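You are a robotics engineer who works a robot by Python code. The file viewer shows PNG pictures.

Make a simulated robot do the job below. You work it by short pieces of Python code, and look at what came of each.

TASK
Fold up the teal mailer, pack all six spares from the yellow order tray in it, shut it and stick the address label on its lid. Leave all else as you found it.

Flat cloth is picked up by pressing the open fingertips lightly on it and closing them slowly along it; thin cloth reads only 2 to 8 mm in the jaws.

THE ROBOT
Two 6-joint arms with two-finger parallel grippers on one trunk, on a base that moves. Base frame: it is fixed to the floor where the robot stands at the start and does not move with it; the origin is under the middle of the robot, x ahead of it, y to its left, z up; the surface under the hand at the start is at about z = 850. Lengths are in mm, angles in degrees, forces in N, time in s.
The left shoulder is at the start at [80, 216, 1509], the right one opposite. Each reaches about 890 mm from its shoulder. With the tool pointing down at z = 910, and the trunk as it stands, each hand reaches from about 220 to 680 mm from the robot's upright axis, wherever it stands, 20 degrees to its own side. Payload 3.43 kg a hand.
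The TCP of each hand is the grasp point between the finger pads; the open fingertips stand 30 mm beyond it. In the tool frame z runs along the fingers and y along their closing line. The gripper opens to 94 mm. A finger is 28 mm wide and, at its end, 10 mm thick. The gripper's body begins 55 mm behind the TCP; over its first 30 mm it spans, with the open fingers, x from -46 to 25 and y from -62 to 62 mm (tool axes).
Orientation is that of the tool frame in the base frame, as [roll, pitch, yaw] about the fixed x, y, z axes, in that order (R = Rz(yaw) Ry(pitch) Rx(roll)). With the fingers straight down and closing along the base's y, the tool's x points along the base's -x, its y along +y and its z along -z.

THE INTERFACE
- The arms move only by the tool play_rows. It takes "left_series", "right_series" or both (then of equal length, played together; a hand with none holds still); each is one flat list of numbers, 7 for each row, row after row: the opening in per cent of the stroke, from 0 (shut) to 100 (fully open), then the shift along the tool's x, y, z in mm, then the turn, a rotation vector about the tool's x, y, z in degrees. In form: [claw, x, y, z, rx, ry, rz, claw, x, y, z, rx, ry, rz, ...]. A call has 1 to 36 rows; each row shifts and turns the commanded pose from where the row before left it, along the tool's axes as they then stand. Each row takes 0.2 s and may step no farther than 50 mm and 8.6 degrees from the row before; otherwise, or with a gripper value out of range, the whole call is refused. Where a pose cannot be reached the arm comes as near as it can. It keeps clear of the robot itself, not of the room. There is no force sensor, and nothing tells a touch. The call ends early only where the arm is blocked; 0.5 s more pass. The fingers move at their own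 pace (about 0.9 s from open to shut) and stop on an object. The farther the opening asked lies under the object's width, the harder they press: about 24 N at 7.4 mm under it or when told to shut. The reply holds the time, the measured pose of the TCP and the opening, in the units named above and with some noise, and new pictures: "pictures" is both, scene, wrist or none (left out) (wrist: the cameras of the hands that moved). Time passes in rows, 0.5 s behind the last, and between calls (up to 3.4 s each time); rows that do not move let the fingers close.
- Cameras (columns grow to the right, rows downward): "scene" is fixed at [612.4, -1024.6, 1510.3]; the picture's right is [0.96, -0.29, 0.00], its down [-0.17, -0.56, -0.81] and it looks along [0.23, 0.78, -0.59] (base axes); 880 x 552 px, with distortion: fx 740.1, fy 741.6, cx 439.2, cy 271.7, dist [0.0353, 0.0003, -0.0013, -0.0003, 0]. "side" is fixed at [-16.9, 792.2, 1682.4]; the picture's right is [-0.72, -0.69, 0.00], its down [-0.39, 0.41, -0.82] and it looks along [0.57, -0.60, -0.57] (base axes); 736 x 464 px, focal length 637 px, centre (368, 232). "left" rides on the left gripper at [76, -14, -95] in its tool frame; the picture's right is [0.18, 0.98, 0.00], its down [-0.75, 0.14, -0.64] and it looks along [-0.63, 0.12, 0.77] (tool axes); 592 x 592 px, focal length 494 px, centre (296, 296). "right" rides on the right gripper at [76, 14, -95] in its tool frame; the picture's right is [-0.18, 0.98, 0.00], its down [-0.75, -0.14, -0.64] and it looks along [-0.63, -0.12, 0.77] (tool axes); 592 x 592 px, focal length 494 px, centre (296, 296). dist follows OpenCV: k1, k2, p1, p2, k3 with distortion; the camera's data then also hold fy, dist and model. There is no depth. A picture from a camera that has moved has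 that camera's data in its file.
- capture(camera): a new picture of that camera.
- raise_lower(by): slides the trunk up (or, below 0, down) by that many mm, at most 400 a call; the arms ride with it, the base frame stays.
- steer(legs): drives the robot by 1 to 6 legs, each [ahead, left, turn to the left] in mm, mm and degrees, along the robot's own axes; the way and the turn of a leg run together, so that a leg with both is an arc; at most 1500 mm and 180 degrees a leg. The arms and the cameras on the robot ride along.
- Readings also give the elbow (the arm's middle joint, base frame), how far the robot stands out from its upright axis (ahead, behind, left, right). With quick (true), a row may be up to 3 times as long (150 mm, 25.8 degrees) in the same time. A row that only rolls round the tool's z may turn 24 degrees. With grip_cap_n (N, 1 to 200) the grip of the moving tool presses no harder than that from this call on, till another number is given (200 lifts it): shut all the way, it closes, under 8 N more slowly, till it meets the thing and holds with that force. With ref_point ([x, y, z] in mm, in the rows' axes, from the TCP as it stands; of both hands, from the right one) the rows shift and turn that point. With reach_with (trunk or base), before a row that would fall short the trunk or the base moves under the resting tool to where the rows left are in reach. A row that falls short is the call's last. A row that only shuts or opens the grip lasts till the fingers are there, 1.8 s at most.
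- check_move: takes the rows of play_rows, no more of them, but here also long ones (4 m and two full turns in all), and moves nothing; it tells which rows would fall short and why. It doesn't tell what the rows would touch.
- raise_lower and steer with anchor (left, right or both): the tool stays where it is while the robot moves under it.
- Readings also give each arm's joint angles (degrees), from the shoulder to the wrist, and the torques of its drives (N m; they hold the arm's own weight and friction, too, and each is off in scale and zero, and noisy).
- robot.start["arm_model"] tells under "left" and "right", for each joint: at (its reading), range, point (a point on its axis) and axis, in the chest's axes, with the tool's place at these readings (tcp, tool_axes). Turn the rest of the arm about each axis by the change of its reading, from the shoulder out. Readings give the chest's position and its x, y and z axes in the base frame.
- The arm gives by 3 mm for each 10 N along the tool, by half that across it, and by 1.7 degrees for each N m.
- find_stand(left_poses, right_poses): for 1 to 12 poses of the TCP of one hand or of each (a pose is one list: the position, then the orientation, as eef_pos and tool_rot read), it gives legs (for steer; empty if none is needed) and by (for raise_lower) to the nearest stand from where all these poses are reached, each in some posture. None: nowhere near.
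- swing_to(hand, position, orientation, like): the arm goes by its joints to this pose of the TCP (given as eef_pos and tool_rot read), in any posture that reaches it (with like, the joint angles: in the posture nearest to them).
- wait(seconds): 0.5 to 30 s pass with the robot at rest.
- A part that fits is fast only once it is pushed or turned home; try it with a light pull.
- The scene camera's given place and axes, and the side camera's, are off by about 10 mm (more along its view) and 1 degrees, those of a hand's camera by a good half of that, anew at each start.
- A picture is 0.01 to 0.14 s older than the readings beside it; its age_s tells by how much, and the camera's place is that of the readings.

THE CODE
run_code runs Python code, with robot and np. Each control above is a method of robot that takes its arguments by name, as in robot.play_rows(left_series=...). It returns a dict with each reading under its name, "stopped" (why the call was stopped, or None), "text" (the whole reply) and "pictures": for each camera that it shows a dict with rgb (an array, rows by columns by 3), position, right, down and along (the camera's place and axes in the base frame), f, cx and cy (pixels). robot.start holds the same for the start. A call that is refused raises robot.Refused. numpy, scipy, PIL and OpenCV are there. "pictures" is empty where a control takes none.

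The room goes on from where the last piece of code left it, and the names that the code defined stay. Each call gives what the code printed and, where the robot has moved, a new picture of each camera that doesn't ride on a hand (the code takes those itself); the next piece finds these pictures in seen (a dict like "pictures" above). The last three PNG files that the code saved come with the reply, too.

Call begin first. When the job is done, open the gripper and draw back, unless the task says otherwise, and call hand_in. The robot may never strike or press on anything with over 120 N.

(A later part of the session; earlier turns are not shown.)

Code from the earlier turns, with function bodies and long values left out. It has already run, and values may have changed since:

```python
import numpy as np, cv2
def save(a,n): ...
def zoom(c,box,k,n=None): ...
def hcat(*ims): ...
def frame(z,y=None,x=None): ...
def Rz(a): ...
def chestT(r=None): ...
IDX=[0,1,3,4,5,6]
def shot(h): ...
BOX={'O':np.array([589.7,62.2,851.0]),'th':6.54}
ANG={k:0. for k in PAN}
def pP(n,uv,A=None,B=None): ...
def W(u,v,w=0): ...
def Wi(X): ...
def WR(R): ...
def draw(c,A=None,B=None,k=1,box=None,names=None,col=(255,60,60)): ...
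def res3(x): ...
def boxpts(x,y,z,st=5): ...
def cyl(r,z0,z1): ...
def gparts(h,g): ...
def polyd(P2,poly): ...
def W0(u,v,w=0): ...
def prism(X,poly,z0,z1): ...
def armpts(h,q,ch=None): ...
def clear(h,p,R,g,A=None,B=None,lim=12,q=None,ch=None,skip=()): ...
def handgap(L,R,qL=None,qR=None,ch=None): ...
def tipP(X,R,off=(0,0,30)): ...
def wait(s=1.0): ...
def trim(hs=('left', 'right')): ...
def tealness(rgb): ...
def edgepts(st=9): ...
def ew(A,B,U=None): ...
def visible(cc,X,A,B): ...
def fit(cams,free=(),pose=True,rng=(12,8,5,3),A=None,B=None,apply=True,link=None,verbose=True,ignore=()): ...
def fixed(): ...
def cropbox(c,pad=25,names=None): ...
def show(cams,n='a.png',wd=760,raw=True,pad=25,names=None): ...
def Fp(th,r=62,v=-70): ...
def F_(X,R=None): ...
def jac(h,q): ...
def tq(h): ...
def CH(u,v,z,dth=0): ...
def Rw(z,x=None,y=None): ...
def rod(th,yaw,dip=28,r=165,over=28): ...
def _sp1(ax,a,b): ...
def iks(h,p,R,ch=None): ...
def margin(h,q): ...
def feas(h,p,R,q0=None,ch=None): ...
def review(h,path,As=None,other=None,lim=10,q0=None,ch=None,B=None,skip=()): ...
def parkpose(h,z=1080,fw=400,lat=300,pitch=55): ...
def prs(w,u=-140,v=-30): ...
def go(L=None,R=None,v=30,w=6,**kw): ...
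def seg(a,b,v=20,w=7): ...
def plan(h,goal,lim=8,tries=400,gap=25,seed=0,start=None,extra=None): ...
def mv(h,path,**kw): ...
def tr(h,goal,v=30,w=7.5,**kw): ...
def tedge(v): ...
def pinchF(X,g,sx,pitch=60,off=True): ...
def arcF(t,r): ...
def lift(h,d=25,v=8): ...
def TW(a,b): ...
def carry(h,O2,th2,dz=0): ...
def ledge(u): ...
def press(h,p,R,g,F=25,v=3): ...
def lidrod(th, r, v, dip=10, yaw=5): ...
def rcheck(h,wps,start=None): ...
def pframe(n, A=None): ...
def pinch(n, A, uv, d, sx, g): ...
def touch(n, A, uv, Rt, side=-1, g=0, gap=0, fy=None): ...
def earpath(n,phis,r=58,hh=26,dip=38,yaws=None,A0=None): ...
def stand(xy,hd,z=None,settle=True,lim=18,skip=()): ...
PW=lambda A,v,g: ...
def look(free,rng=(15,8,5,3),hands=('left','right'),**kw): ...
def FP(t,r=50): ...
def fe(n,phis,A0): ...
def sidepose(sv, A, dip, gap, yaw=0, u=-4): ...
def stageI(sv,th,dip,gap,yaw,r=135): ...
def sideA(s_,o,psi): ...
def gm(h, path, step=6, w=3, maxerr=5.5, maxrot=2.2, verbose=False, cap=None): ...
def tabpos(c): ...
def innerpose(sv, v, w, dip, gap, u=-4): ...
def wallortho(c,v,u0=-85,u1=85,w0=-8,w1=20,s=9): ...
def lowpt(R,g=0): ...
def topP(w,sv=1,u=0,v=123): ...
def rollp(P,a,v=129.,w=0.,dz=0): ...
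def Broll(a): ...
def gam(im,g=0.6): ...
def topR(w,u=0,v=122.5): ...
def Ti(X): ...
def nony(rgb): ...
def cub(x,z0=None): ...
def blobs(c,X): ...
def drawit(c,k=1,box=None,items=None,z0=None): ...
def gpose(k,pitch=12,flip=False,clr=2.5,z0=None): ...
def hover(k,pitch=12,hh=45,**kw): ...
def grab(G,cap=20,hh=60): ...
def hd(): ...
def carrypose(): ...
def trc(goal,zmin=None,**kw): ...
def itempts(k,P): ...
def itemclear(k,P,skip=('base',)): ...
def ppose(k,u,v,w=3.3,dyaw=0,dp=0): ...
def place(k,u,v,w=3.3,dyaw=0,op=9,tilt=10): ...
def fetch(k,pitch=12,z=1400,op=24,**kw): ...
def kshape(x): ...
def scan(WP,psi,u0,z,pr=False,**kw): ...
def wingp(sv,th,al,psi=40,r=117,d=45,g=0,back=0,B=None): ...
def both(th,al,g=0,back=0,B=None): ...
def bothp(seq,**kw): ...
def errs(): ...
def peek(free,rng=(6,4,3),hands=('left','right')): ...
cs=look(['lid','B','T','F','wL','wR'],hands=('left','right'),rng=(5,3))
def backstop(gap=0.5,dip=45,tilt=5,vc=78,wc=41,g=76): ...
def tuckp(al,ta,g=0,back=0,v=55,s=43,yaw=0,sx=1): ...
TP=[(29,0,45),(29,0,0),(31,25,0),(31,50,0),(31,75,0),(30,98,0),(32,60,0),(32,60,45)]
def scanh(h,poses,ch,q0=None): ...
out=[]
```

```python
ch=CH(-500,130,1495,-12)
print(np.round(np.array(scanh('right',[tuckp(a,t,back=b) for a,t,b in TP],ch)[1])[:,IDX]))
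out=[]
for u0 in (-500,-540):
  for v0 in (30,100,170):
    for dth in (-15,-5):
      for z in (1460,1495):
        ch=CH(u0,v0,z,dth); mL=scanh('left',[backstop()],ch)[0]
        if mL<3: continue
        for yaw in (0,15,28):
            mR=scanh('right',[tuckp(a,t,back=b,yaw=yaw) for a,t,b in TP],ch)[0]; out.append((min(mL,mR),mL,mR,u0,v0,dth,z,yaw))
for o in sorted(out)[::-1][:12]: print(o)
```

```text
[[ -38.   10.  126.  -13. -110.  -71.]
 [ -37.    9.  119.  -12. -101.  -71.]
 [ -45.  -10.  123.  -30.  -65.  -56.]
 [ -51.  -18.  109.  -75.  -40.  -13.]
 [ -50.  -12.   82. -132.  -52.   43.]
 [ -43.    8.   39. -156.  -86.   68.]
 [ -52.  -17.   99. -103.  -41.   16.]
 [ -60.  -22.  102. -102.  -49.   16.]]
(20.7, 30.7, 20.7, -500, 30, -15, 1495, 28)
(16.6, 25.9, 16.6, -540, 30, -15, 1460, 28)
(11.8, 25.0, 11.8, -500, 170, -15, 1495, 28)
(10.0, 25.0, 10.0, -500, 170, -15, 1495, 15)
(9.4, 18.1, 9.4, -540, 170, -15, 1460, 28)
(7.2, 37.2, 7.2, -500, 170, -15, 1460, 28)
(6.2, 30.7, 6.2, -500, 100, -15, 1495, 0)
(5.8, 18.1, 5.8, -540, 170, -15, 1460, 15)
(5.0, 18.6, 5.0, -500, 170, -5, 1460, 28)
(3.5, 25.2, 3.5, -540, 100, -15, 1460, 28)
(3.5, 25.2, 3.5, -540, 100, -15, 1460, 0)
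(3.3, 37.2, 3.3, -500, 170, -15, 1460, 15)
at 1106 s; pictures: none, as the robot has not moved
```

```python
def tuckp(al,ta,g=0,back=0,v=62,s=51,yaw=28,sx=1):
    dv=np.array([-np.cos(np.radians(yaw)),np.sin(np.radians(yaw))])
    p,R,_=pinch('T',{'lid':al,'T':ta},(324+s,v),dv,sx,g); return (p-R[:,2]*back,R,g)
def ptT(al,ta,s,v,off=0): return pP('T',(324+s,v,-1.5-off),dict(ANG,lid=al,T=ta))
def ptL(al,r,v,off=0): return pP('lid',(161+r,v,-1.5-off),dict(ANG,lid=al))
def vpose(X,dip,gap,which):
    # X: pad-side tip edge of the lower (-1) or upper (+1) finger
    d=np.radians(dip); R=Rw((np.cos(d),0,-np.sin(d)),x=(0,-1,0)); up=WR(np.array([np.sin(d),0,np.cos(d)]))
    return (tipP(X-which*up*gap/2,R),R,gap/0.94)
def vblock(al,ta,s=42,r=141,v=65,offT=0,offL=0):
    a=ptT(al,ta,s,v,offT); b=ptL(al,r,v,offL); e=Wi(b)-Wi(a); return vpose(a,np.degrees(np.arctan2(e[0],e[2])),np.linalg.norm(e),-1),np.degrees(np.arctan2(e[0],e[2])),np.linalg.norm(e)
for al in (50,55,60,65,69): print(al,vblock(al,101)[1:],Wi(ptT(al,101,42,0)),Wi(ptT(al,101,70,0)))
ch=CH(-500,30,1495,-15); BS=backstop()
q=scanh('left',[BS],ch)[1][0]; review('left',[BS],other=tuckp(30,50),ch=ch,lim=25,q0=q)
path=[tuckp(a,t,back=b) for a,t,b in TP]; q0=scanh('right',path,ch)[1][0]
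q=review('right',path,[{'lid':a,'T':t} for a,t,b in TP],other=BS,ch=ch,lim=25,q0=q0)
VP=[(55,101),(62,101),(69,101)]
q=review('right',[vblock(*x)[0] for x in VP],[{'lid':a,'T':t} for a,t in VP],other=BS,ch=ch,lim=15,q0=q)
q=review('right',[vpose(ptL(a,141,65),d,50,1) for a,d in ((72,55),(78,68),(90,72))],[{'lid':a,'T':t} for a,t in ((72,98),(78,96),(90,90))],other=BS,ch=ch,lim=15,q0=q)
```

```text
50 (np.float64(59.367295130069316), np.float64(45.70794281353398)) [-64.6  -0.  146.7] [-78.   -0.  122.2]
55 (np.float64(54.36729513006921), np.float64(45.707942813534)) [-69.9  -0.  133.7] [-81.1  -0.  108. ]
60 (np.float64(49.367295130069195), np.float64(45.707942813534046)) [-74.1  -0.  120.2] [-83.   -0.   93.6]
65 (np.float64(44.367295130069145), np.float64(45.7079428135341)) [-77.1  -0.  106.4] [-83.7  -0.   79.2]
69 (np.float64(40.36729513006913), np.float64(45.707942813534125)) [-78.6  -0.   95.2] [-83.3  -0.   67.6]
0 ok [ 18  27  45  45 -84 -15] gap 117.0 {'f+/base': 7.9, 'f+/B': 2.1, 'f+/eBL': 4.0, 'f+/oL': 2.1, 'f+/iL': 7.7, 'f+/table': 6.9, 'f-/B': 2.5, 'f-/lid': 3.4, 'body/oL': 23.8, 'body/sL': 24.1, 'body/lid': 18.2, 'body/wL': 18.2}
0 NO [ -36   10  122 -164   95  111] gap 135.6 {'f+/T': 14.2, 'f-/T': 14.2}
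1 NO [ -38   11  114 -165   88  110] gap 115.6 {'f+/T': 0.0, 'f-/T': 0.0}
2 NO [ -45   -7  118 -177   50  104] gap 116.4 {'f+/T': 0.0, 'f-/T': 0.0}
3 ok [-49 -14 106 147  11 127] gap 117.2 {'f+/T': 0.0, 'f-/T': 0.0}
4 NO [ -48   -8   80 -172  -33   75] gap 102.9 {'f+/T': 0.0, 'f-/T': 0.0}
5 NO [-44  10  39 175 -74  74] gap 88.8 {'f+/T': 0.0, 'f-/T': 0.0, 'body/F': 7.3, 'cam/F': 21.3}
6 ok [ -50  -13   96 -144  -12   53] gap 112.0 {'f+/T': 0.0, 'f-/T': 0.0}
7 ok [ -51  -20  101 -144  -14   53] gap 150.3 {'f+/T': 14.2, 'f-/T': 14.2}
0 ok [-57   6  99 156  78 131] gap 73.7 {'f+/T': 1.5, 'f-/lid': 1.5, 'f-/T': 8.9}
1 ok [-60   2  98 149  70 138] gap 80.5 {'f+/T': 1.5, 'f-/lid': 1.5, 'f-/T': 8.9}
2 ok [-63   0  94 140  62 147] gap 87.3 {'f+/F': 10.2, 'f+/T': 1.5, 'f-/lid': 1.5, 'f-/T': 8.9}
0 ok [-59   4  96 155  74 136] gap 80.8 {'f+/T': 13.6, 'f-/lid': 1.5, 'f-/T': 14.6}
1 NO [-55   8  93 166  84 130] gap 74.2 {'f-/lid': 1.5}
2 NO [-54  10  87 169  83 129] gap 77.4 {'f-/lid': 1.5}
at 1106 s; pictures: none, as the robot has not moved
```

```python
def scanA(h,poses,ch,br=0):
    m=99; Q=[]; sing=99
    for a,b in zip(poses[:1]+poses[:-1],poses):
        for P in seg(a,b,40,12):
            qs,short=iks(h,P[0],P[1],ch); q=qs[br]; m=min(m,margin(h,q)-short*10); sing=min(sing,abs(q[5]))
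        Q.append(q)
    Q=np.array(Q)
    if len(Q)>1 and abs(np.diff(Q,axis=0)).max()>170: m=-50
    return round(float(m),1),round(float(sing)),Q
TP=[(29,0,42),(29,0,0),(31,25,0),(31,50,0),(31,75,0),(30,94,0),(31,75,0),(32,58,0),(32,58,42)]
out=[]
for u0 in (-495,-525):
  for v0 in (60,110,160):
    for dth in (-15,-7):
      for z in (1470,1500):
        ch=CH(u0,v0,z,dth); mL=scanA('left',[BS],ch)[0]
        if mL<3: continue
        for yaw in (-12,0,8):
            mR,sg,Q=scanA('right',[tuckp(a,t,back=b,yaw=yaw,s=47) for a,t,b in TP],ch); out.append((min(mL,mR),mL,mR,sg,u0,v0,dth,z,yaw))
for o in sorted(out)[::-1][:14]: print(o)
```

```text
(8.6, 10.8, 8.6, 40, -525, 110, -15, 1500, 0)
(8.5, 31.8, 8.5, 38, -495, 60, -15, 1500, 8)
(8.5, 15.8, 8.5, 42, -495, 60, -7, 1500, 8)
(7.0, 31.8, 7.0, 51, -495, 60, -15, 1500, 0)
(6.7, 29.9, 6.7, 34, -525, 60, -15, 1470, 8)
(6.6, 30.4, 6.6, 44, -495, 110, -15, 1500, 0)
(6.5, 26.5, 6.5, 35, -495, 160, -15, 1500, 0)
(5.7, 13.9, 5.7, 34, -525, 60, -15, 1500, 8)
(5.1, 28.1, 5.1, 38, -495, 60, -15, 1470, 8)
(4.9, 10.3, 4.9, 37, -525, 60, -7, 1470, 8)
(4.7, 15.8, 4.7, 55, -495, 60, -7, 1500, 0)
(4.7, 11.4, 4.7, 34, -495, 110, -7, 1500, 8)
(4.6, 29.9, 4.6, 46, -525, 60, -15, 1470, 0)
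(4.6, 11.4, 4.6, 48, -495, 110, -7, 1500, 0)
at 1106 s; pictures: none, as the robot has not moved
```

```python
tr('left',parkpose('left',1080,400,300,40),lim=12); tr('right',parkpose('right',1120,390,200,45),lim=12)
stand(W(-500,70),BOX['th']-14,1498)
cs=look(['lid','T','wL','wR','F'],hands=(),rng=(5,3))
tr('left',backstop(14),lim=10); go(L=[(None,None)]*2); trim(['left'])
cs=look(['lid','T','wL','wR','F'],hands=('left',),rng=(5,3))
go(L=[backstop(3),backstop(0.5)],v=3); errs()
c=shot('left'); sa,sb=fixed()
save(hcat(draw(c,box=(0,0,592,440)),zoom(sb,(220,200,480,440),2.6)),'a.png')
```

```text
trim left [ 2.6 -0.7 -0.9] [0. 0. 0.] sd [0.4 0.7 0.7]
trim right [ 0.2  0.8 -1.1] [ 0.1  0.1 -0. ] sd [0.8 0.7 0.4]
stand [57.8, 116.4, 1.8] [56.7, 119.9, 1496.7]
fit O [552.7 191.6] th 15.82 {'lid': (28.4, 0.1), 'T': (2.5, 0.5), 'wL': (92.3, 2.9), 'wR': (89.5, 1.5), 'F': (87.1, 0.4)} n [425, 322] med 0.68
trim left [ 0.2 -0.5 -0. ] [-0.1 -0.1  0. ] sd [0.4 0.5 0.7]
fit O [553.  191.4] th 15.93 {'lid': (28.4, 0.1), 'T': (2.5, 0.5), 'wL': (90.8, 0.9), 'wR': (88.3, 1.7), 'F': (86.7, 0.3)} n [426, 285, 23] med 0.56
left err [-0.3  0.  -1. ] rot [-0.2 -0.1 -0.1] w 71.7
right err [0.4 0.3 1.2] rot [-0.  -0.1  0. ] w 17.2
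at 1127 s; pictures: scene, side, a.png
```

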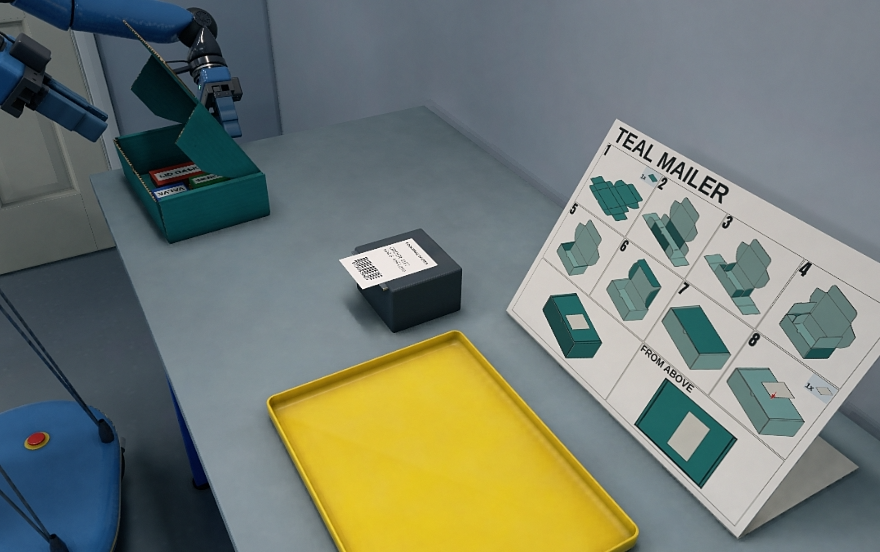

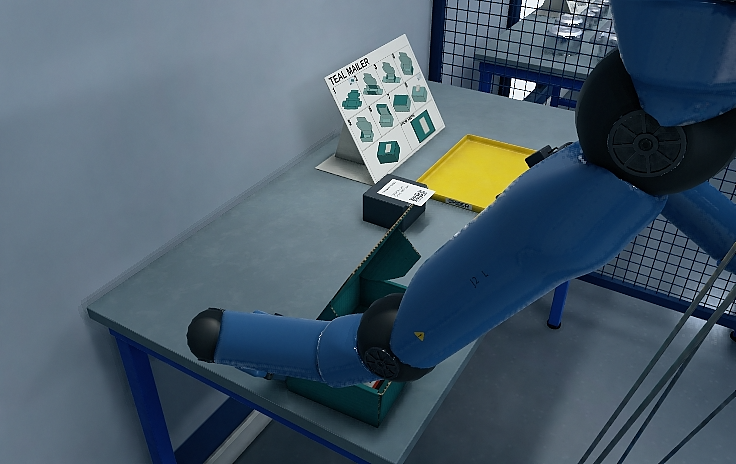

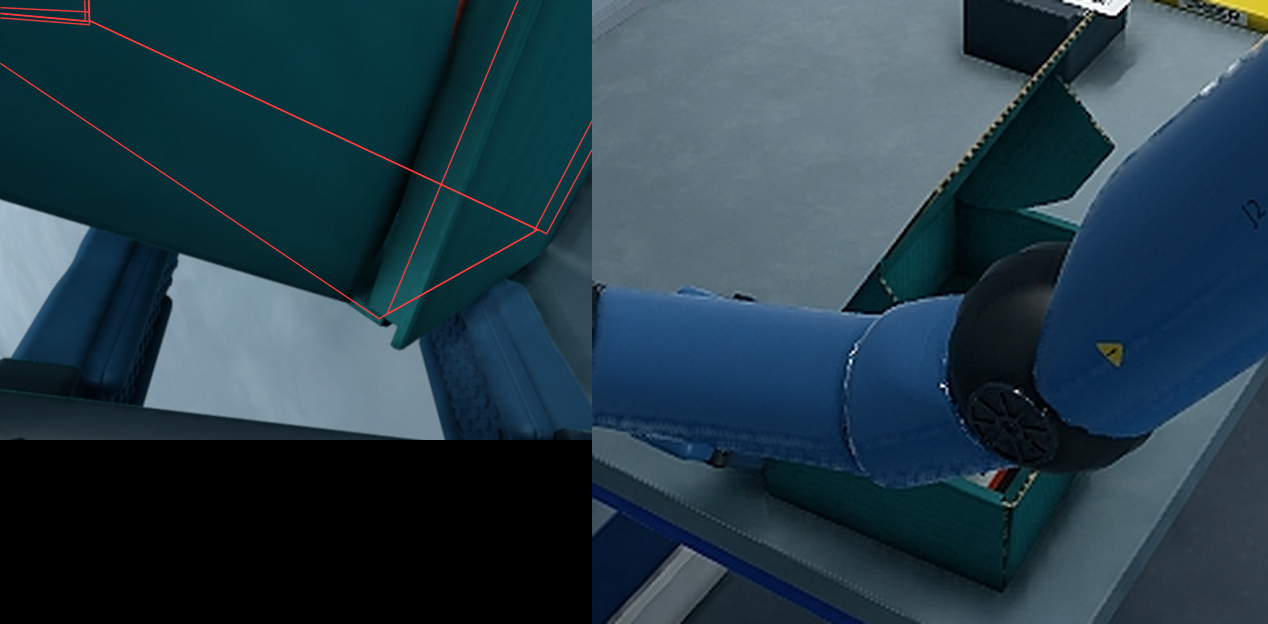

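```python
cs=look(['lid','T'],hands=(),rng=(4,3))
def tuckp(al,ta,g=0,back=0,v=62,s=46,yaw=5,sx=1):
    dv=np.array([-np.cos(np.radians(yaw)),np.sin(np.radians(yaw))])
    p,R,_=pinch('T',{'lid':al,'T':ta},(324+s,v),dv,sx,g); return (p-R[:,2]*back,R,g)
a0,t0=ANG['lid'],1.0
tr('right',tuckp(a0,t0,34,42),lim=10); go(R=[(None,None)]*2); trim(['right'])
c=shot('right'); sa,sb=fixed()
print(scanA('right',[tuckp(a,t,back=b) for a,t,b in TP],chestT())[:2])
print(rcheck('right',[tuckp(a,t,back=b) for a,t,b in TP[1:]]))
save(hcat(draw(c,k=1.4,box=(0,0,592,440)),zoom(sa,(40,0,300,250),2.4)),'a.png')
```

```text
fit O [552.1 190.8] th 16.38 {'lid': (28.6, 0.1), 'T': (2.4, 0.5)} n [465, 280] med 0.59
trim right [1.3 0.  0.6] [ 0.1  0.1 -0.2] sd [0.4 0.4 0.7]
(8.6, 41)
right hand would fall short: row 18, 19 (row 18: the arm would meet the robot's body; short by 12.0 mm and 0.0 degrees; no clear posture reaches the last pose from here; it does with the base 0.0 mm ahead and 100.0 to the left; it does with the tool turned by [-4.0, 10.0, 11.0] degrees about the base axes; with reach_with the robot looks for a place from which the rows are in reach)
at 1134 s; pictures: scene, side, a.png
```

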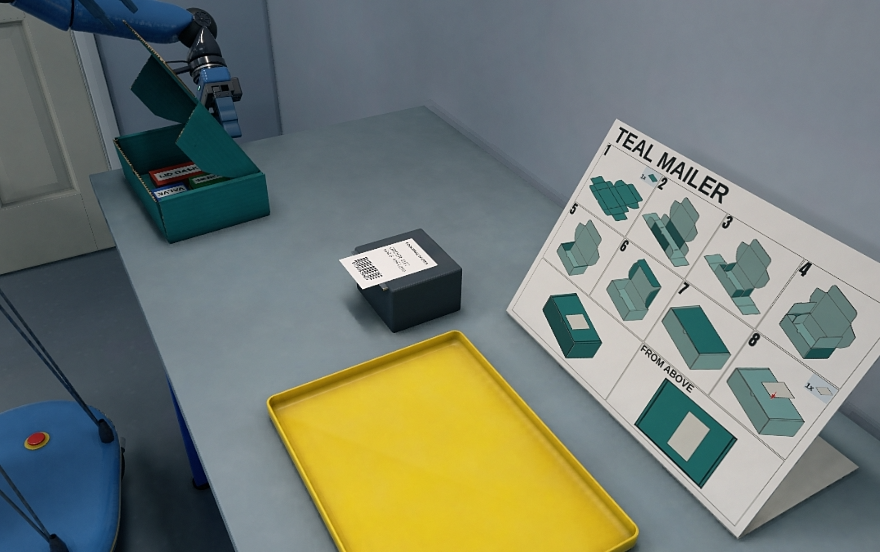

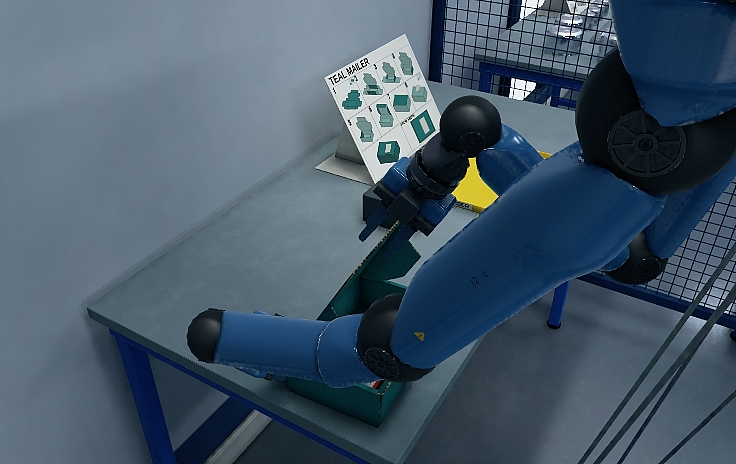

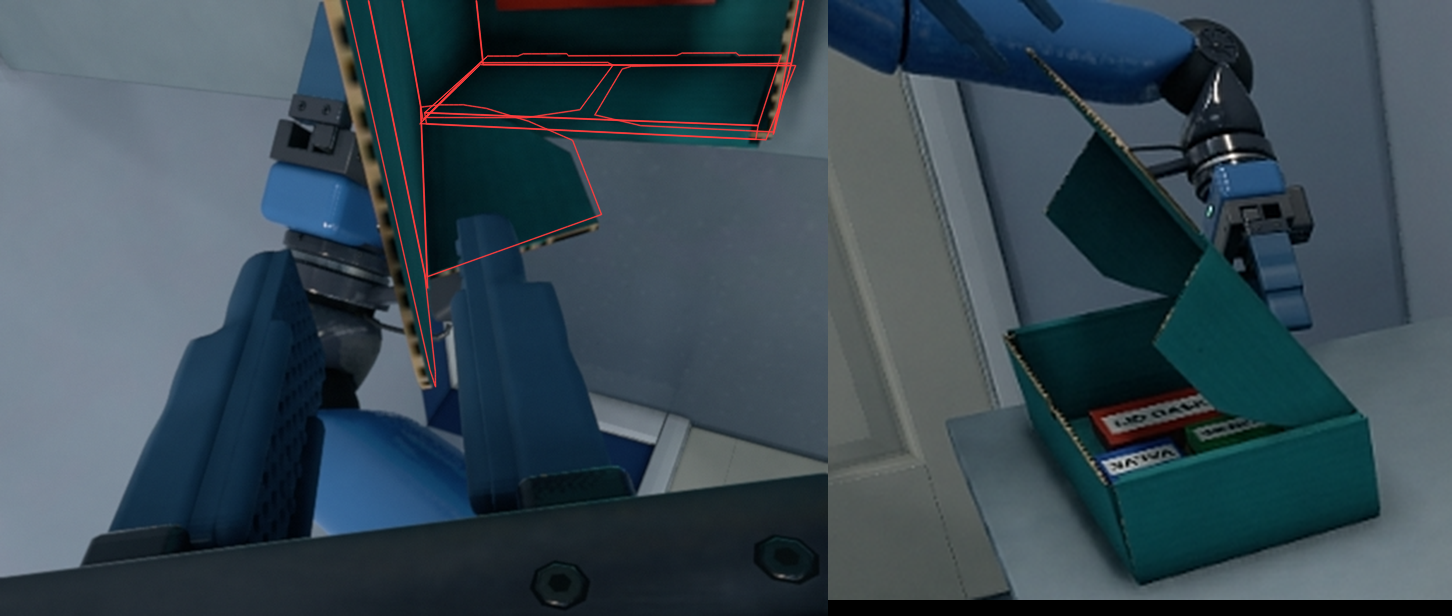

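```python
ANG.update(wL=87.5,wR=87,F=85.4,oL=89,oR=89)
cs=look(['lid','T','wL','oL'],hands=('right','left'),rng=(9,6,4,3))
save(hcat(draw(cs[2],k=1.4,box=(0,0,592,440)),draw(cs[3],k=1.4,box=(0,0,592,440))),'a.png')
base=[tuckp(a,t,back=b) for a,t,b in TP[1:8]]
for nm,ex in {'diag':[tuckp(32,58,back=10,v=10),tuckp(32,58,back=36,v=-20)],'diag2':[tuckp(32,58,back=34,v=20)],'yaw':[tuckp(32,58,back=34,yaw=20)]}.items(): print(nm,rcheck('right',base+ex))
```

```text
fit O [552.6 191. ] th 16.26 {'lid': (29.2, 0.1), 'T': (0.0, 0.3), 'wL': (85.6, 0.4), 'oL': (88.0, 0.2)} n [451, 277, 168, 21] med 0.84
diag None
diag2 None
yaw None
at 1134 s; pictures: scene, side, a.png
```

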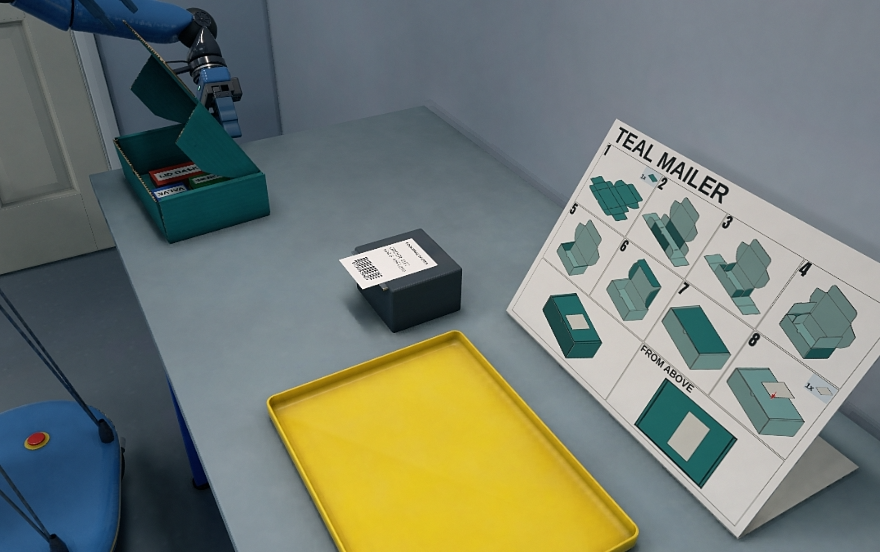

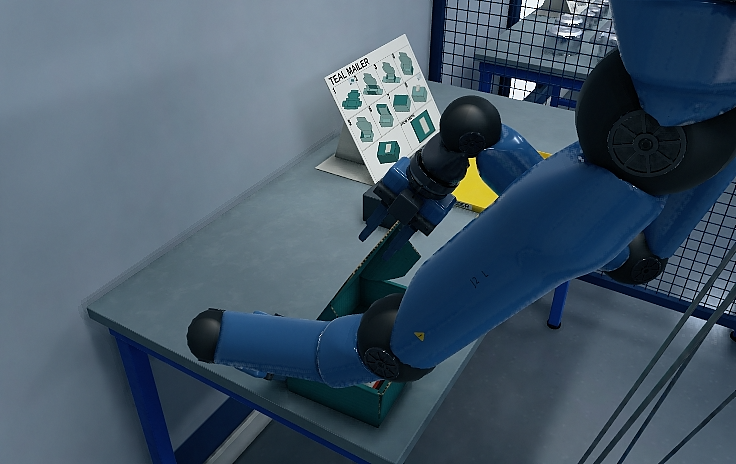

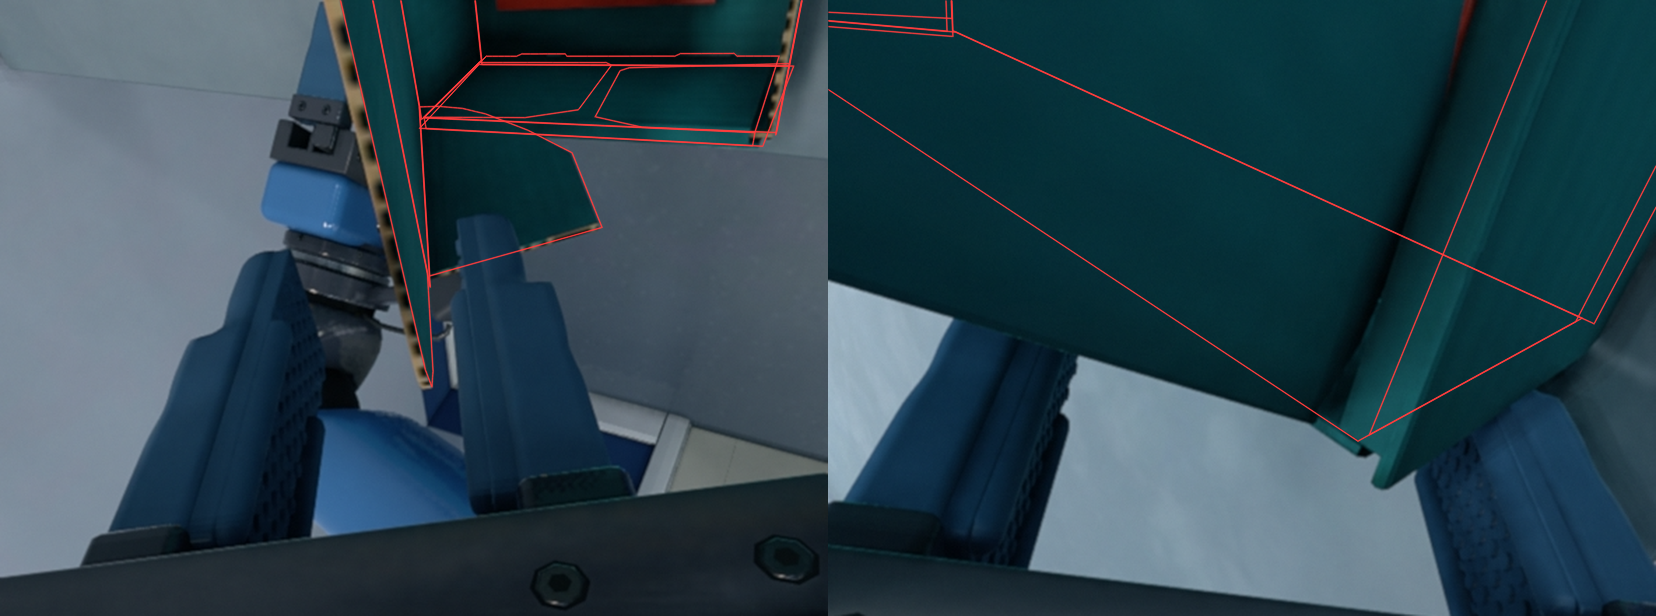

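```python
a0=ANG['lid']
go(R=[tuckp(a0,0,34,30),tuckp(a0,0,34,0)],v=8); go(R=[(None,None,0)]*6,cap=200); errs()
go(R=[tuckp(a0+min(t,20)*0.1,t) for t in range(5,51,5)],v=7,w=3); errs()
ANG.update(T=50,lid=a0+2)
cs,A,B=peek(['lid','T'])
save(hcat(draw(cs[0],A,B,2.6,(40,0,300,250)),draw(cs[2],A,B,1.3,(0,0,592,440))),'a.png')
```

```text
left err [-0.7  0.5 -1.4] rot [-0.1 -0.1 -0.1] w 71.7
right err [-0.1  0.8 -1.2] rot [-0.4  0.1 -0. ] w 5.8
left err [-0.6  0.3 -0.7] rot [-0.1 -0.4 -0.2] w 71.7
right err [-3.9 -0.4  0.3] rot [-0.2 -0.4 -0. ] w 6.0
fit O [553.6 191. ] th 16.25 {'lid': (33.2, 0.1), 'T': (48.0, 0.6)} n [524, 252, 35, 50] med 0.53
at 1142 s; pictures: scene, side, a.png
```

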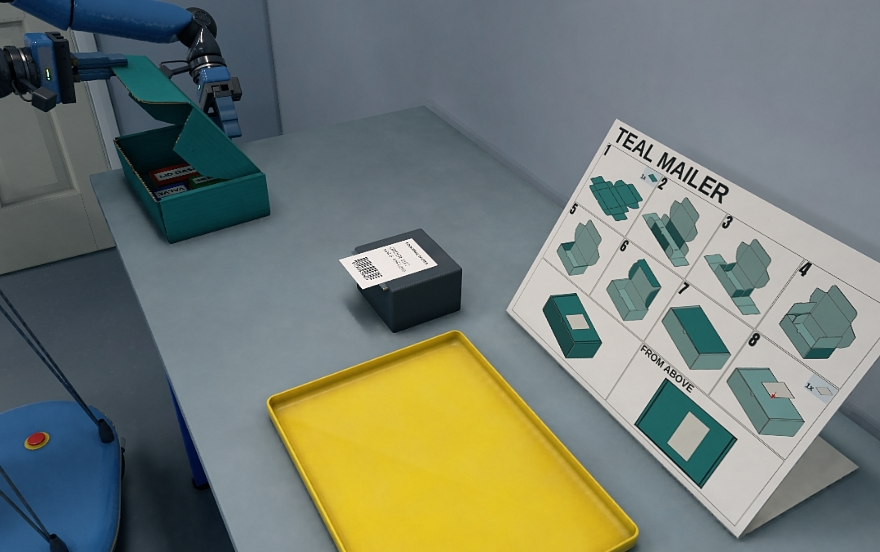

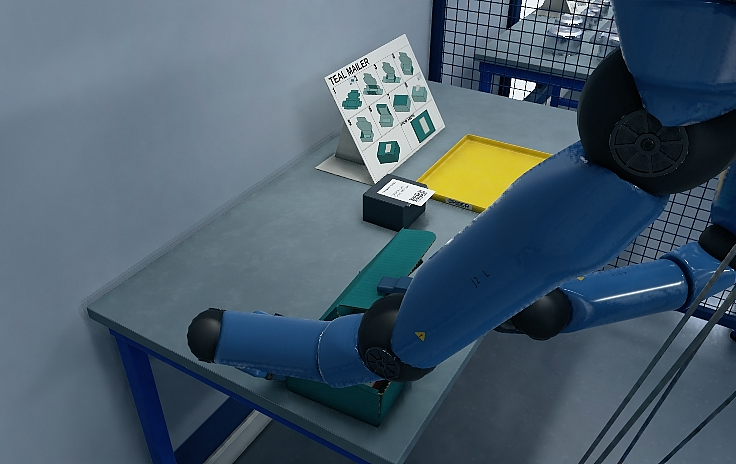

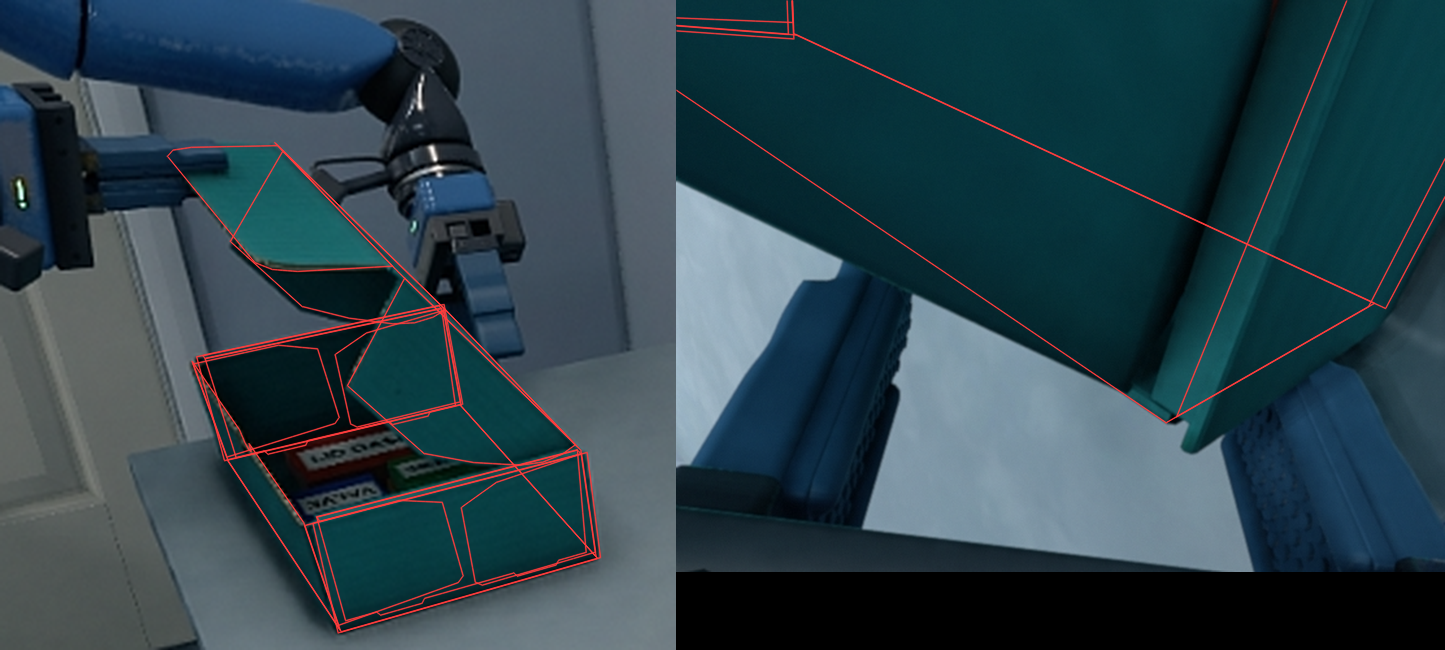

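```python
for t in (85,90,95): print(t,clear('right',*tuckp(30.5,t,6),dict(ANG,lid=30.5,T=t),lim=30))
go(R=[tuckp(31,t) for t in range(55,81,5)],v=7,w=3); errs()
ok=gm('right',[tuckp(30.5,t) for t in (84,88,92,95)],step=8,w=3,maxerr=7,verbose=True)
ANG.update(T=92,lid=32)
cs,A,B=peek(['lid','T'])
save(hcat(draw(cs[0],A,B,2.8,(0,20,300,280)),draw(cs[3],A,B,1.3,(0,0,592,440))),'a.png')
```

```text
85 {'f+/T': 2.8, 'f-/T': 2.8}
90 {'f+/T': 2.8, 'f-/T': 2.8, 'body/F': 27.5}
95 {'f+/T': 2.8, 'f-/T': 2.8, 'body/F': 14.3, 'cam/F': 29.0}
left err [-0.5  0.2 -1. ] rot [-0.1 -0.3 -0.2] w 71.7
right err [-1.7 -0.3 -0.2] rot [-0.2  0.   0.3] w 5.4
0 [-72.2  59.4 188.1] e [-2.2  0.   1.2] 0.2 w 2.0
1 [-69.3  58.3 183.2] e [-1.7 -1.1  1. ] 0.5 w 2.0
2 [-66.6  59.4 177.5] e [-1.6  0.  -0.1] 0.3 w 2.0
3 [-64.   58.8 174.4] e [-1.3 -0.6  0. ] 0.4 w 2.0
fit O [553.7 190.6] th 16.69 {'lid': (30.1, 0.1), 'T': (91.1, 1.1)} n [431, 187, 27, 10] med 0.52
at 1148 s; pictures: scene, side, a.png
```

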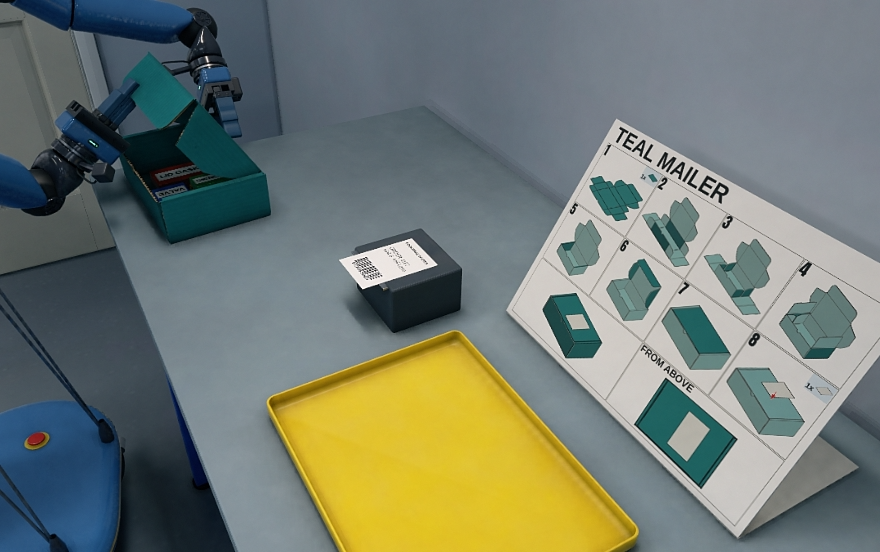

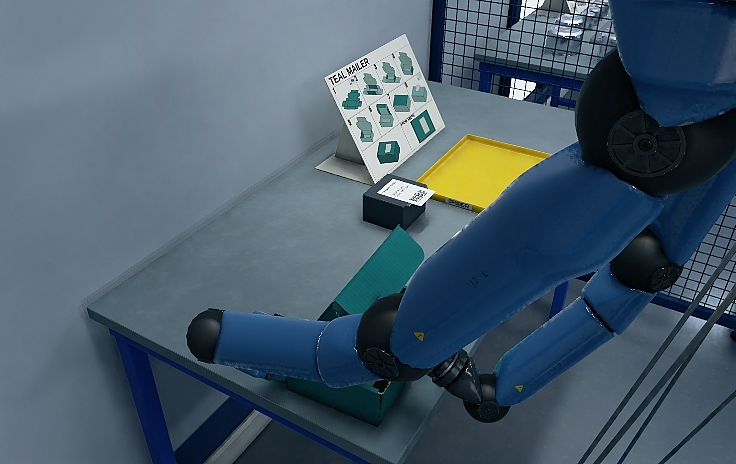

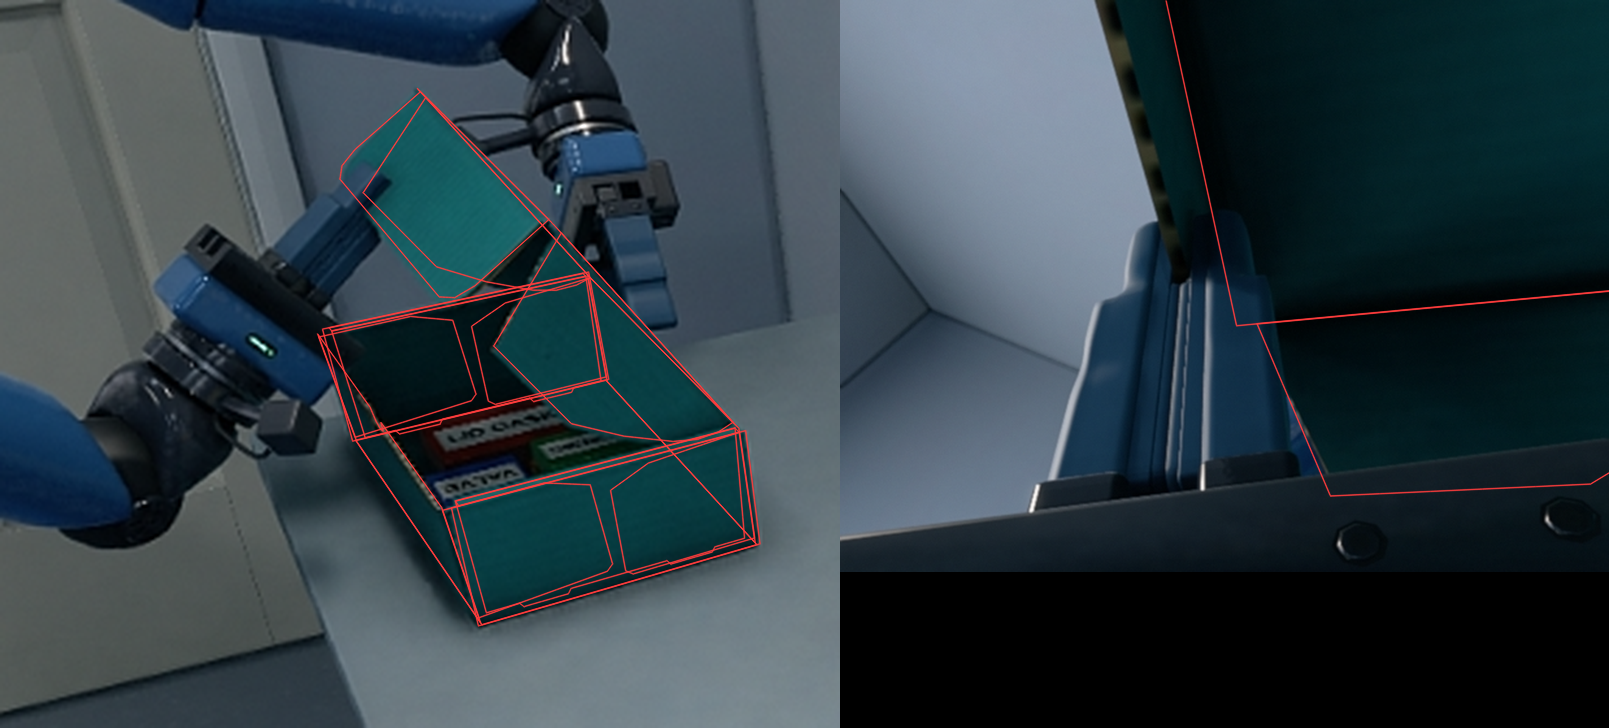

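```python
go(R=[tuckp(31,t) for t in (90,85,80,75,70,65,61)],v=7,w=3); errs()
go(R=[(None,None,26)]*4)
go(R=[tuckp(31,60,26,back=12,v=40),tuckp(31,60,26,back=36,v=15)],v=8); errs()
ANG.update(T=57,lid=29.5)
cs=look(['lid','T'],hands=('right','left'),rng=(9,6,4,3))
save(hcat(draw(cs[0],k=2.8,box=(0,20,300,280)),draw(cs[2],k=1.3,box=(0,0,592,440))),'a.png')
```

```text
left err [-0.3 -0.4  0.4] rot [-0.1 -0.1 -0.1] w 71.7
right err [-0.6 -0.7 -0.2] rot [-0.  -0.5  0.1] w 2.0
left err [-0.1 -0.5  0.3] rot [-0.1 -0.1 -0.1] w 71.7
right err [-0.2 -1.2  0.1] rot [ 0.1 -0.4  0.2] w 24.0
fit O [553.4 190.6] th 16.28 {'lid': (30.9, 0.1), 'T': (62.0, 0.2)} n [451, 197, 105, 31] med 0.53
at 1155 s; pictures: scene, side, a.png
```

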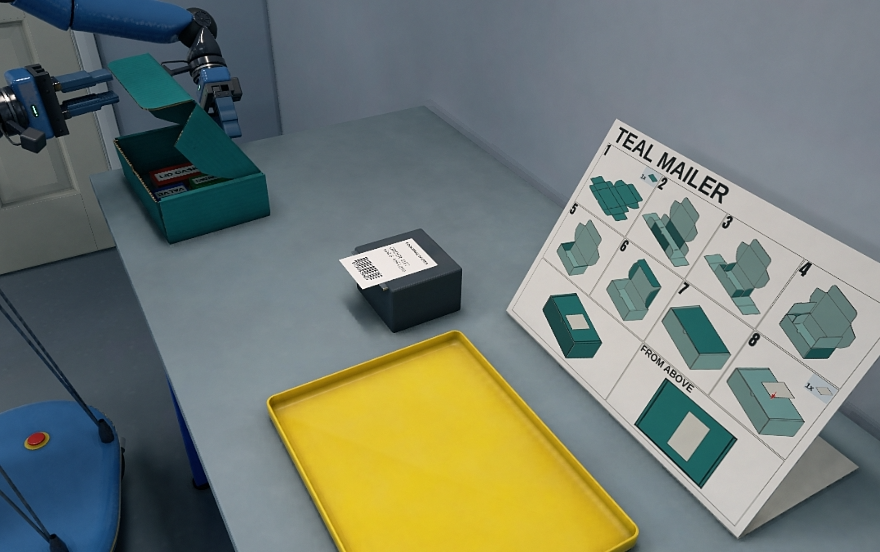

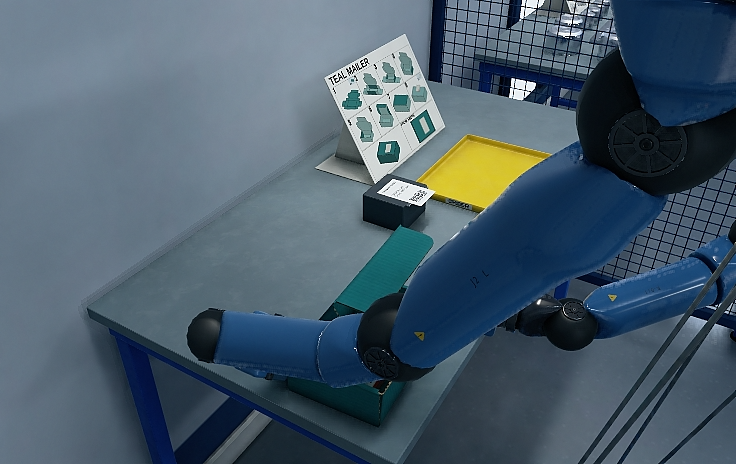

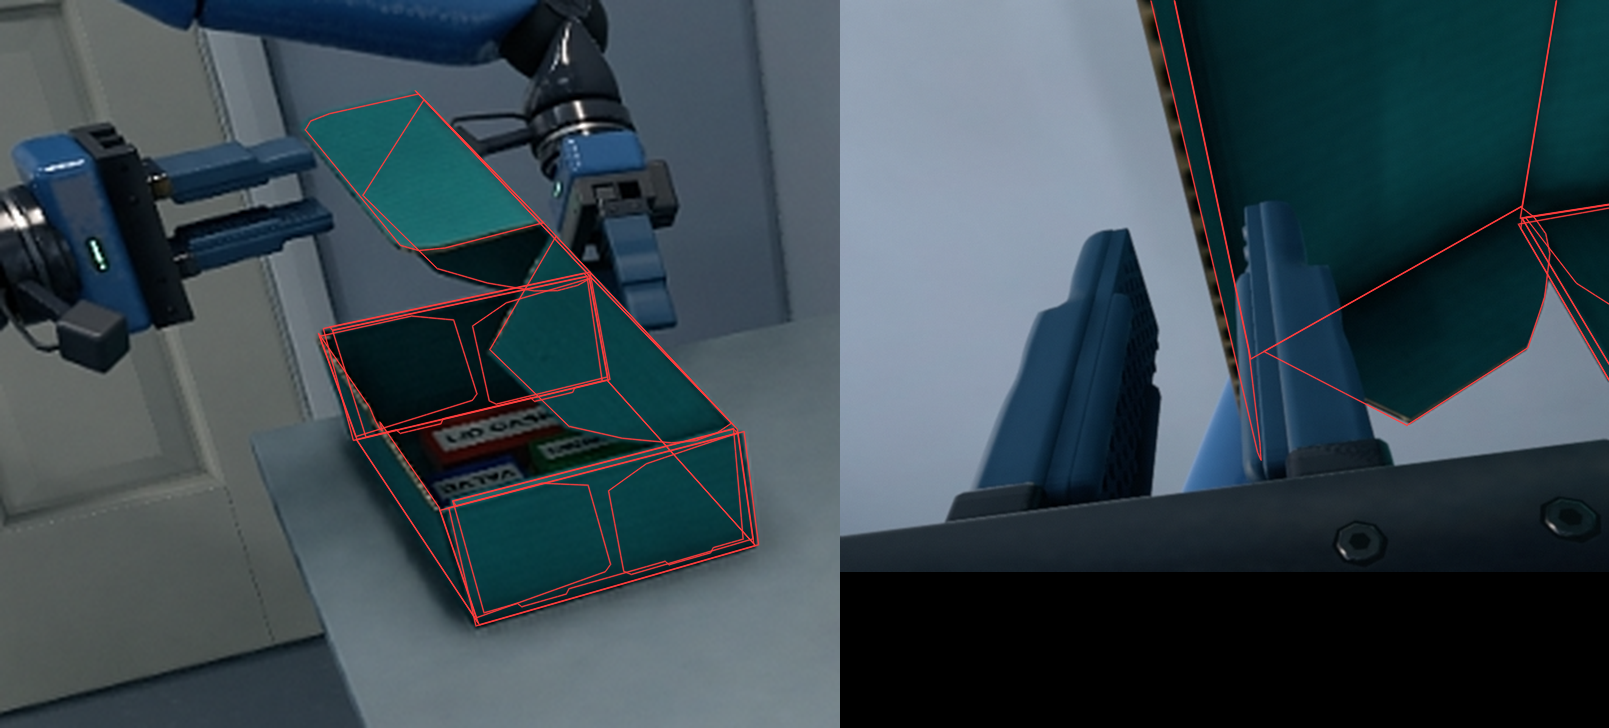

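```python
_,dip57,gapV=vblock(57,101,48,139); print(dip57,gapV)
def pushp(al,ta,off=0,s=48,dip=None):
    dip=dip57 if dip is None else dip; dl=al+ta+ANG['B']-90
    return vpose(ptT(al,ta,s,65,off+max(0,8*np.cos(np.radians(dl-(90-dip))))),dip,gapV,-1)
SQ=[(31,61),(36,64),(41,68),(47,73),(52,79),(55,86),(56,93),(57,101)]
path=[pushp(*x) for x in SQ]
review('right',path,[{'lid':a,'T':t} for a,t in SQ],lim=6,q0=np.array([-45,0,0,110,-20,-85,-60.]))
tr('right',pushp(31,61,15),lim=8); go(R=[(None,None)]*2); trim(['right'])
print(rcheck('right',path+[vblock(a,101,48,139)[0] for a in (62,68)]+[vpose(ptL(a,139,65),d,gapV,1) for a,d in ((71,55),(76,66),(90,72))]))
go(R=path[:4],v=5); errs()
ANG.update(lid=47,T=73); cs,A,B=peek(['lid','T'],rng=(10,6,4,3))
save(hcat(draw(cs[0],A,B,2.8,(0,20,300,280)),draw(cs[3],A,B,1.3,(0,0,592,440))),'a.png')
```

```text
51.04777982373912 51.553527393926565
0 ok [-51   6 114 -22 -88 -59] gap 94.7 {'f+/T': 0.2}
1 ok [-53   4 114 -23 -86 -57] gap 94.5 {'f+/T': 0.4}
2 ok [-53   2 113 -23 -84 -55] gap 94.5 {'f+/T': 0.8}
3 ok [-54   0 111 -24 -80 -53] gap 94.1 {'f+/T': 1.2}
4 ok [-55  -1 109 -24 -77 -51] gap 87.2 {'f+/T': 1.5, 'f-/lid': 3.5, 'f-/T': 3.8}
5 ok [-55  -1 107 -25 -75 -50] gap 83.3 {'f+/T': 1.5, 'f-/lid': 1.9, 'f-/T': 4.6}
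6 ok [-54  -1 106 -25 -74 -50] gap 80.2 {'f+/T': 1.6, 'f-/lid': 1.4}
7 ok [-54  -1 104 -24 -73 -50] gap 77.1 {'f+/T': 1.6, 'f-/lid': 1.7}
trim right [-1.4 -0.   0. ] [-0.1 -0.1  0.2] sd [0.8 0.5 0.3]
None
left err [-0.3 -0.4  0.3] rot [-0.1 -0.1 -0.1] w 71.7
right err [ 1.4 -0.8  1.2] rot [-0.1  0.1  0.1] w 51.8
fit O [552.5 190. ] th 16.20 {'lid': (46.1, 0.0), 'T': (71.6, 0.8)} n [444, 189, 28, 79] med 0.65
at 1165 s; pictures: scene, side, a.png
```

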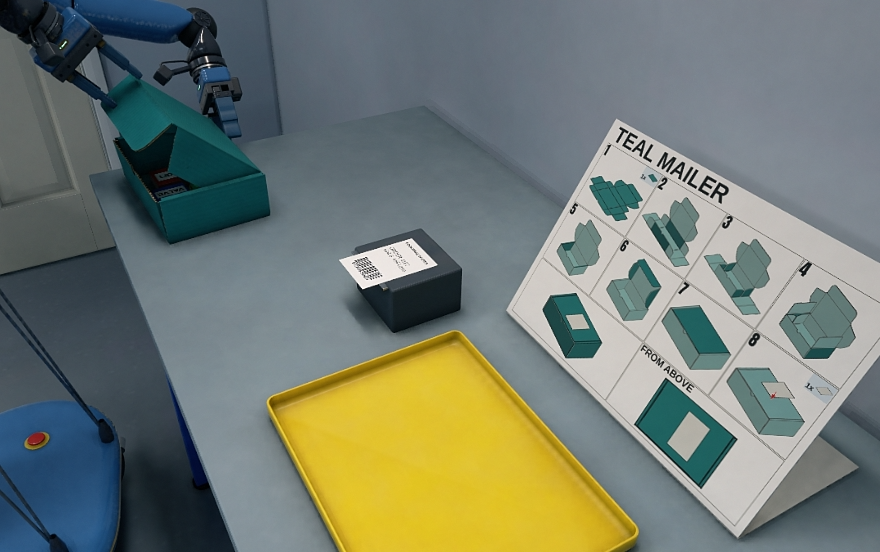

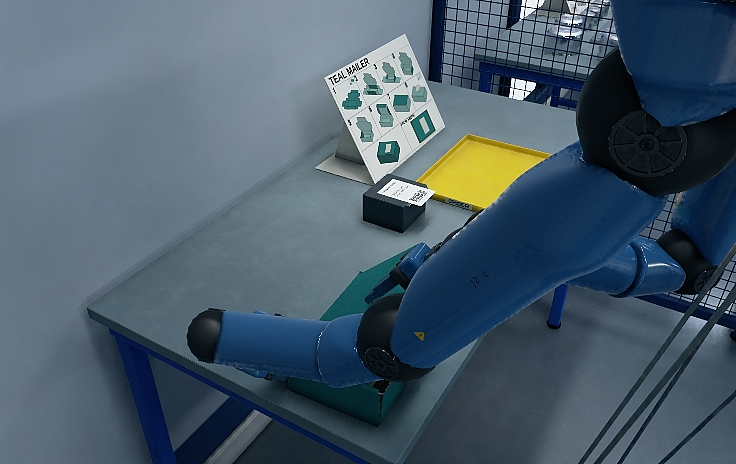

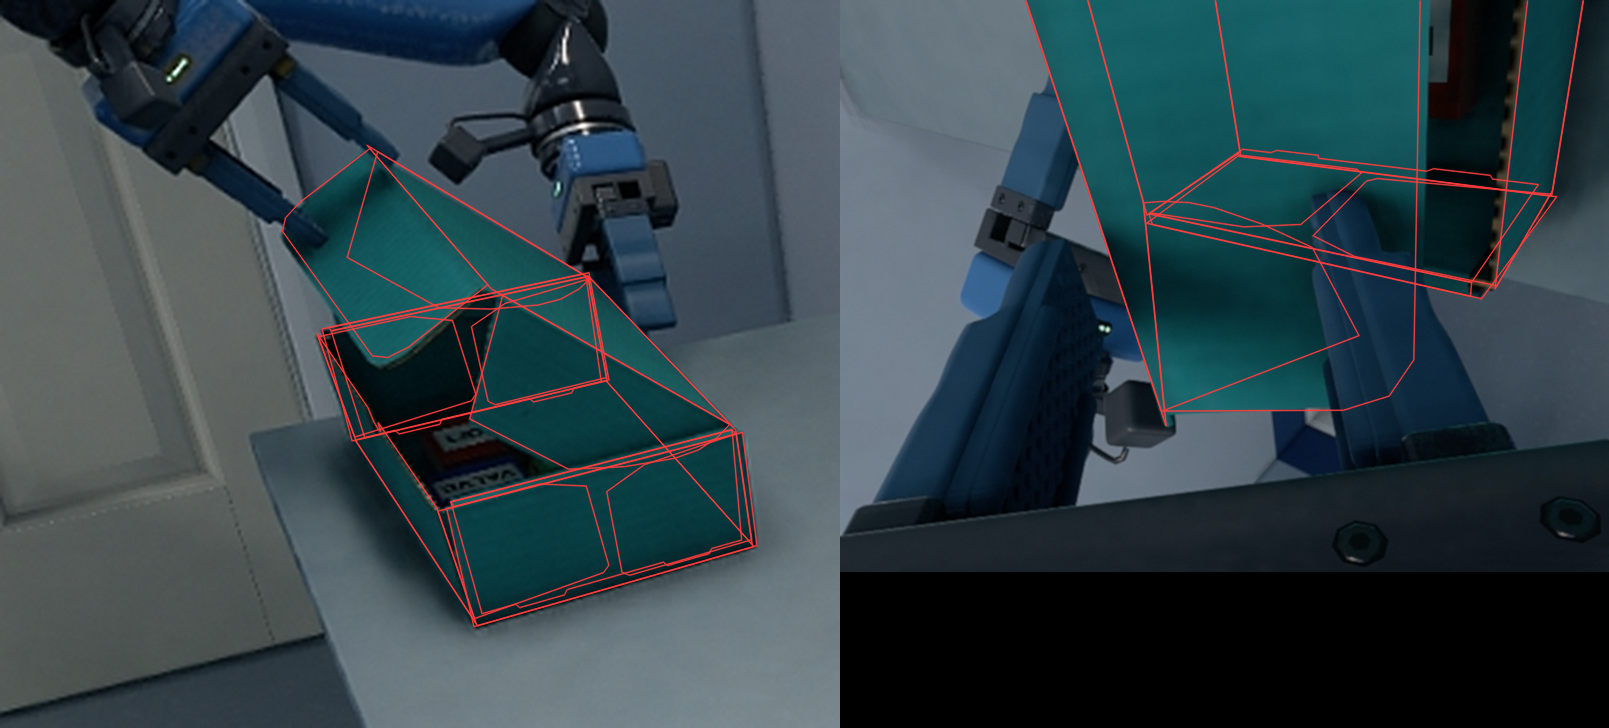

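```python
go(R=path[4:],v=4); errs()
ANG.update(lid=57,T=100); cs,A,B=peek(['lid','T','F'],rng=(8,6,4,3))
print('tip',Wi(pP('T',(394,0,-1.5),A,B)),'F top inner',Wi(pP('F',(-160.5,50,1.5),A,B)))
save(hcat(gam(zoom(cs[0],(60,60,300,260),3.6),.75),gam(draw(cs[3],A,B,1.5,(0,0,592,440)),.75)),'a.png')
```

```text
left err [-0.2 -0.4  0.6] rot [-0.  -0.2  0. ] w 71.7
right err [-0.1 -0.8  0.8] rot [-0.1  0.4  0.1] w 52.2
fit O [554.1 190.6] th 16.21 {'lid': (57.3, 0.0), 'T': (95.3, 0.3), 'F': (84.1, 0.1)} n [448, 187, 63, 110] med 0.52
tip [-87.8  -0.1 104.4] F top inner [-88.8  49.9  78.2]
at 1168 s; pictures: scene, side, a.png
```

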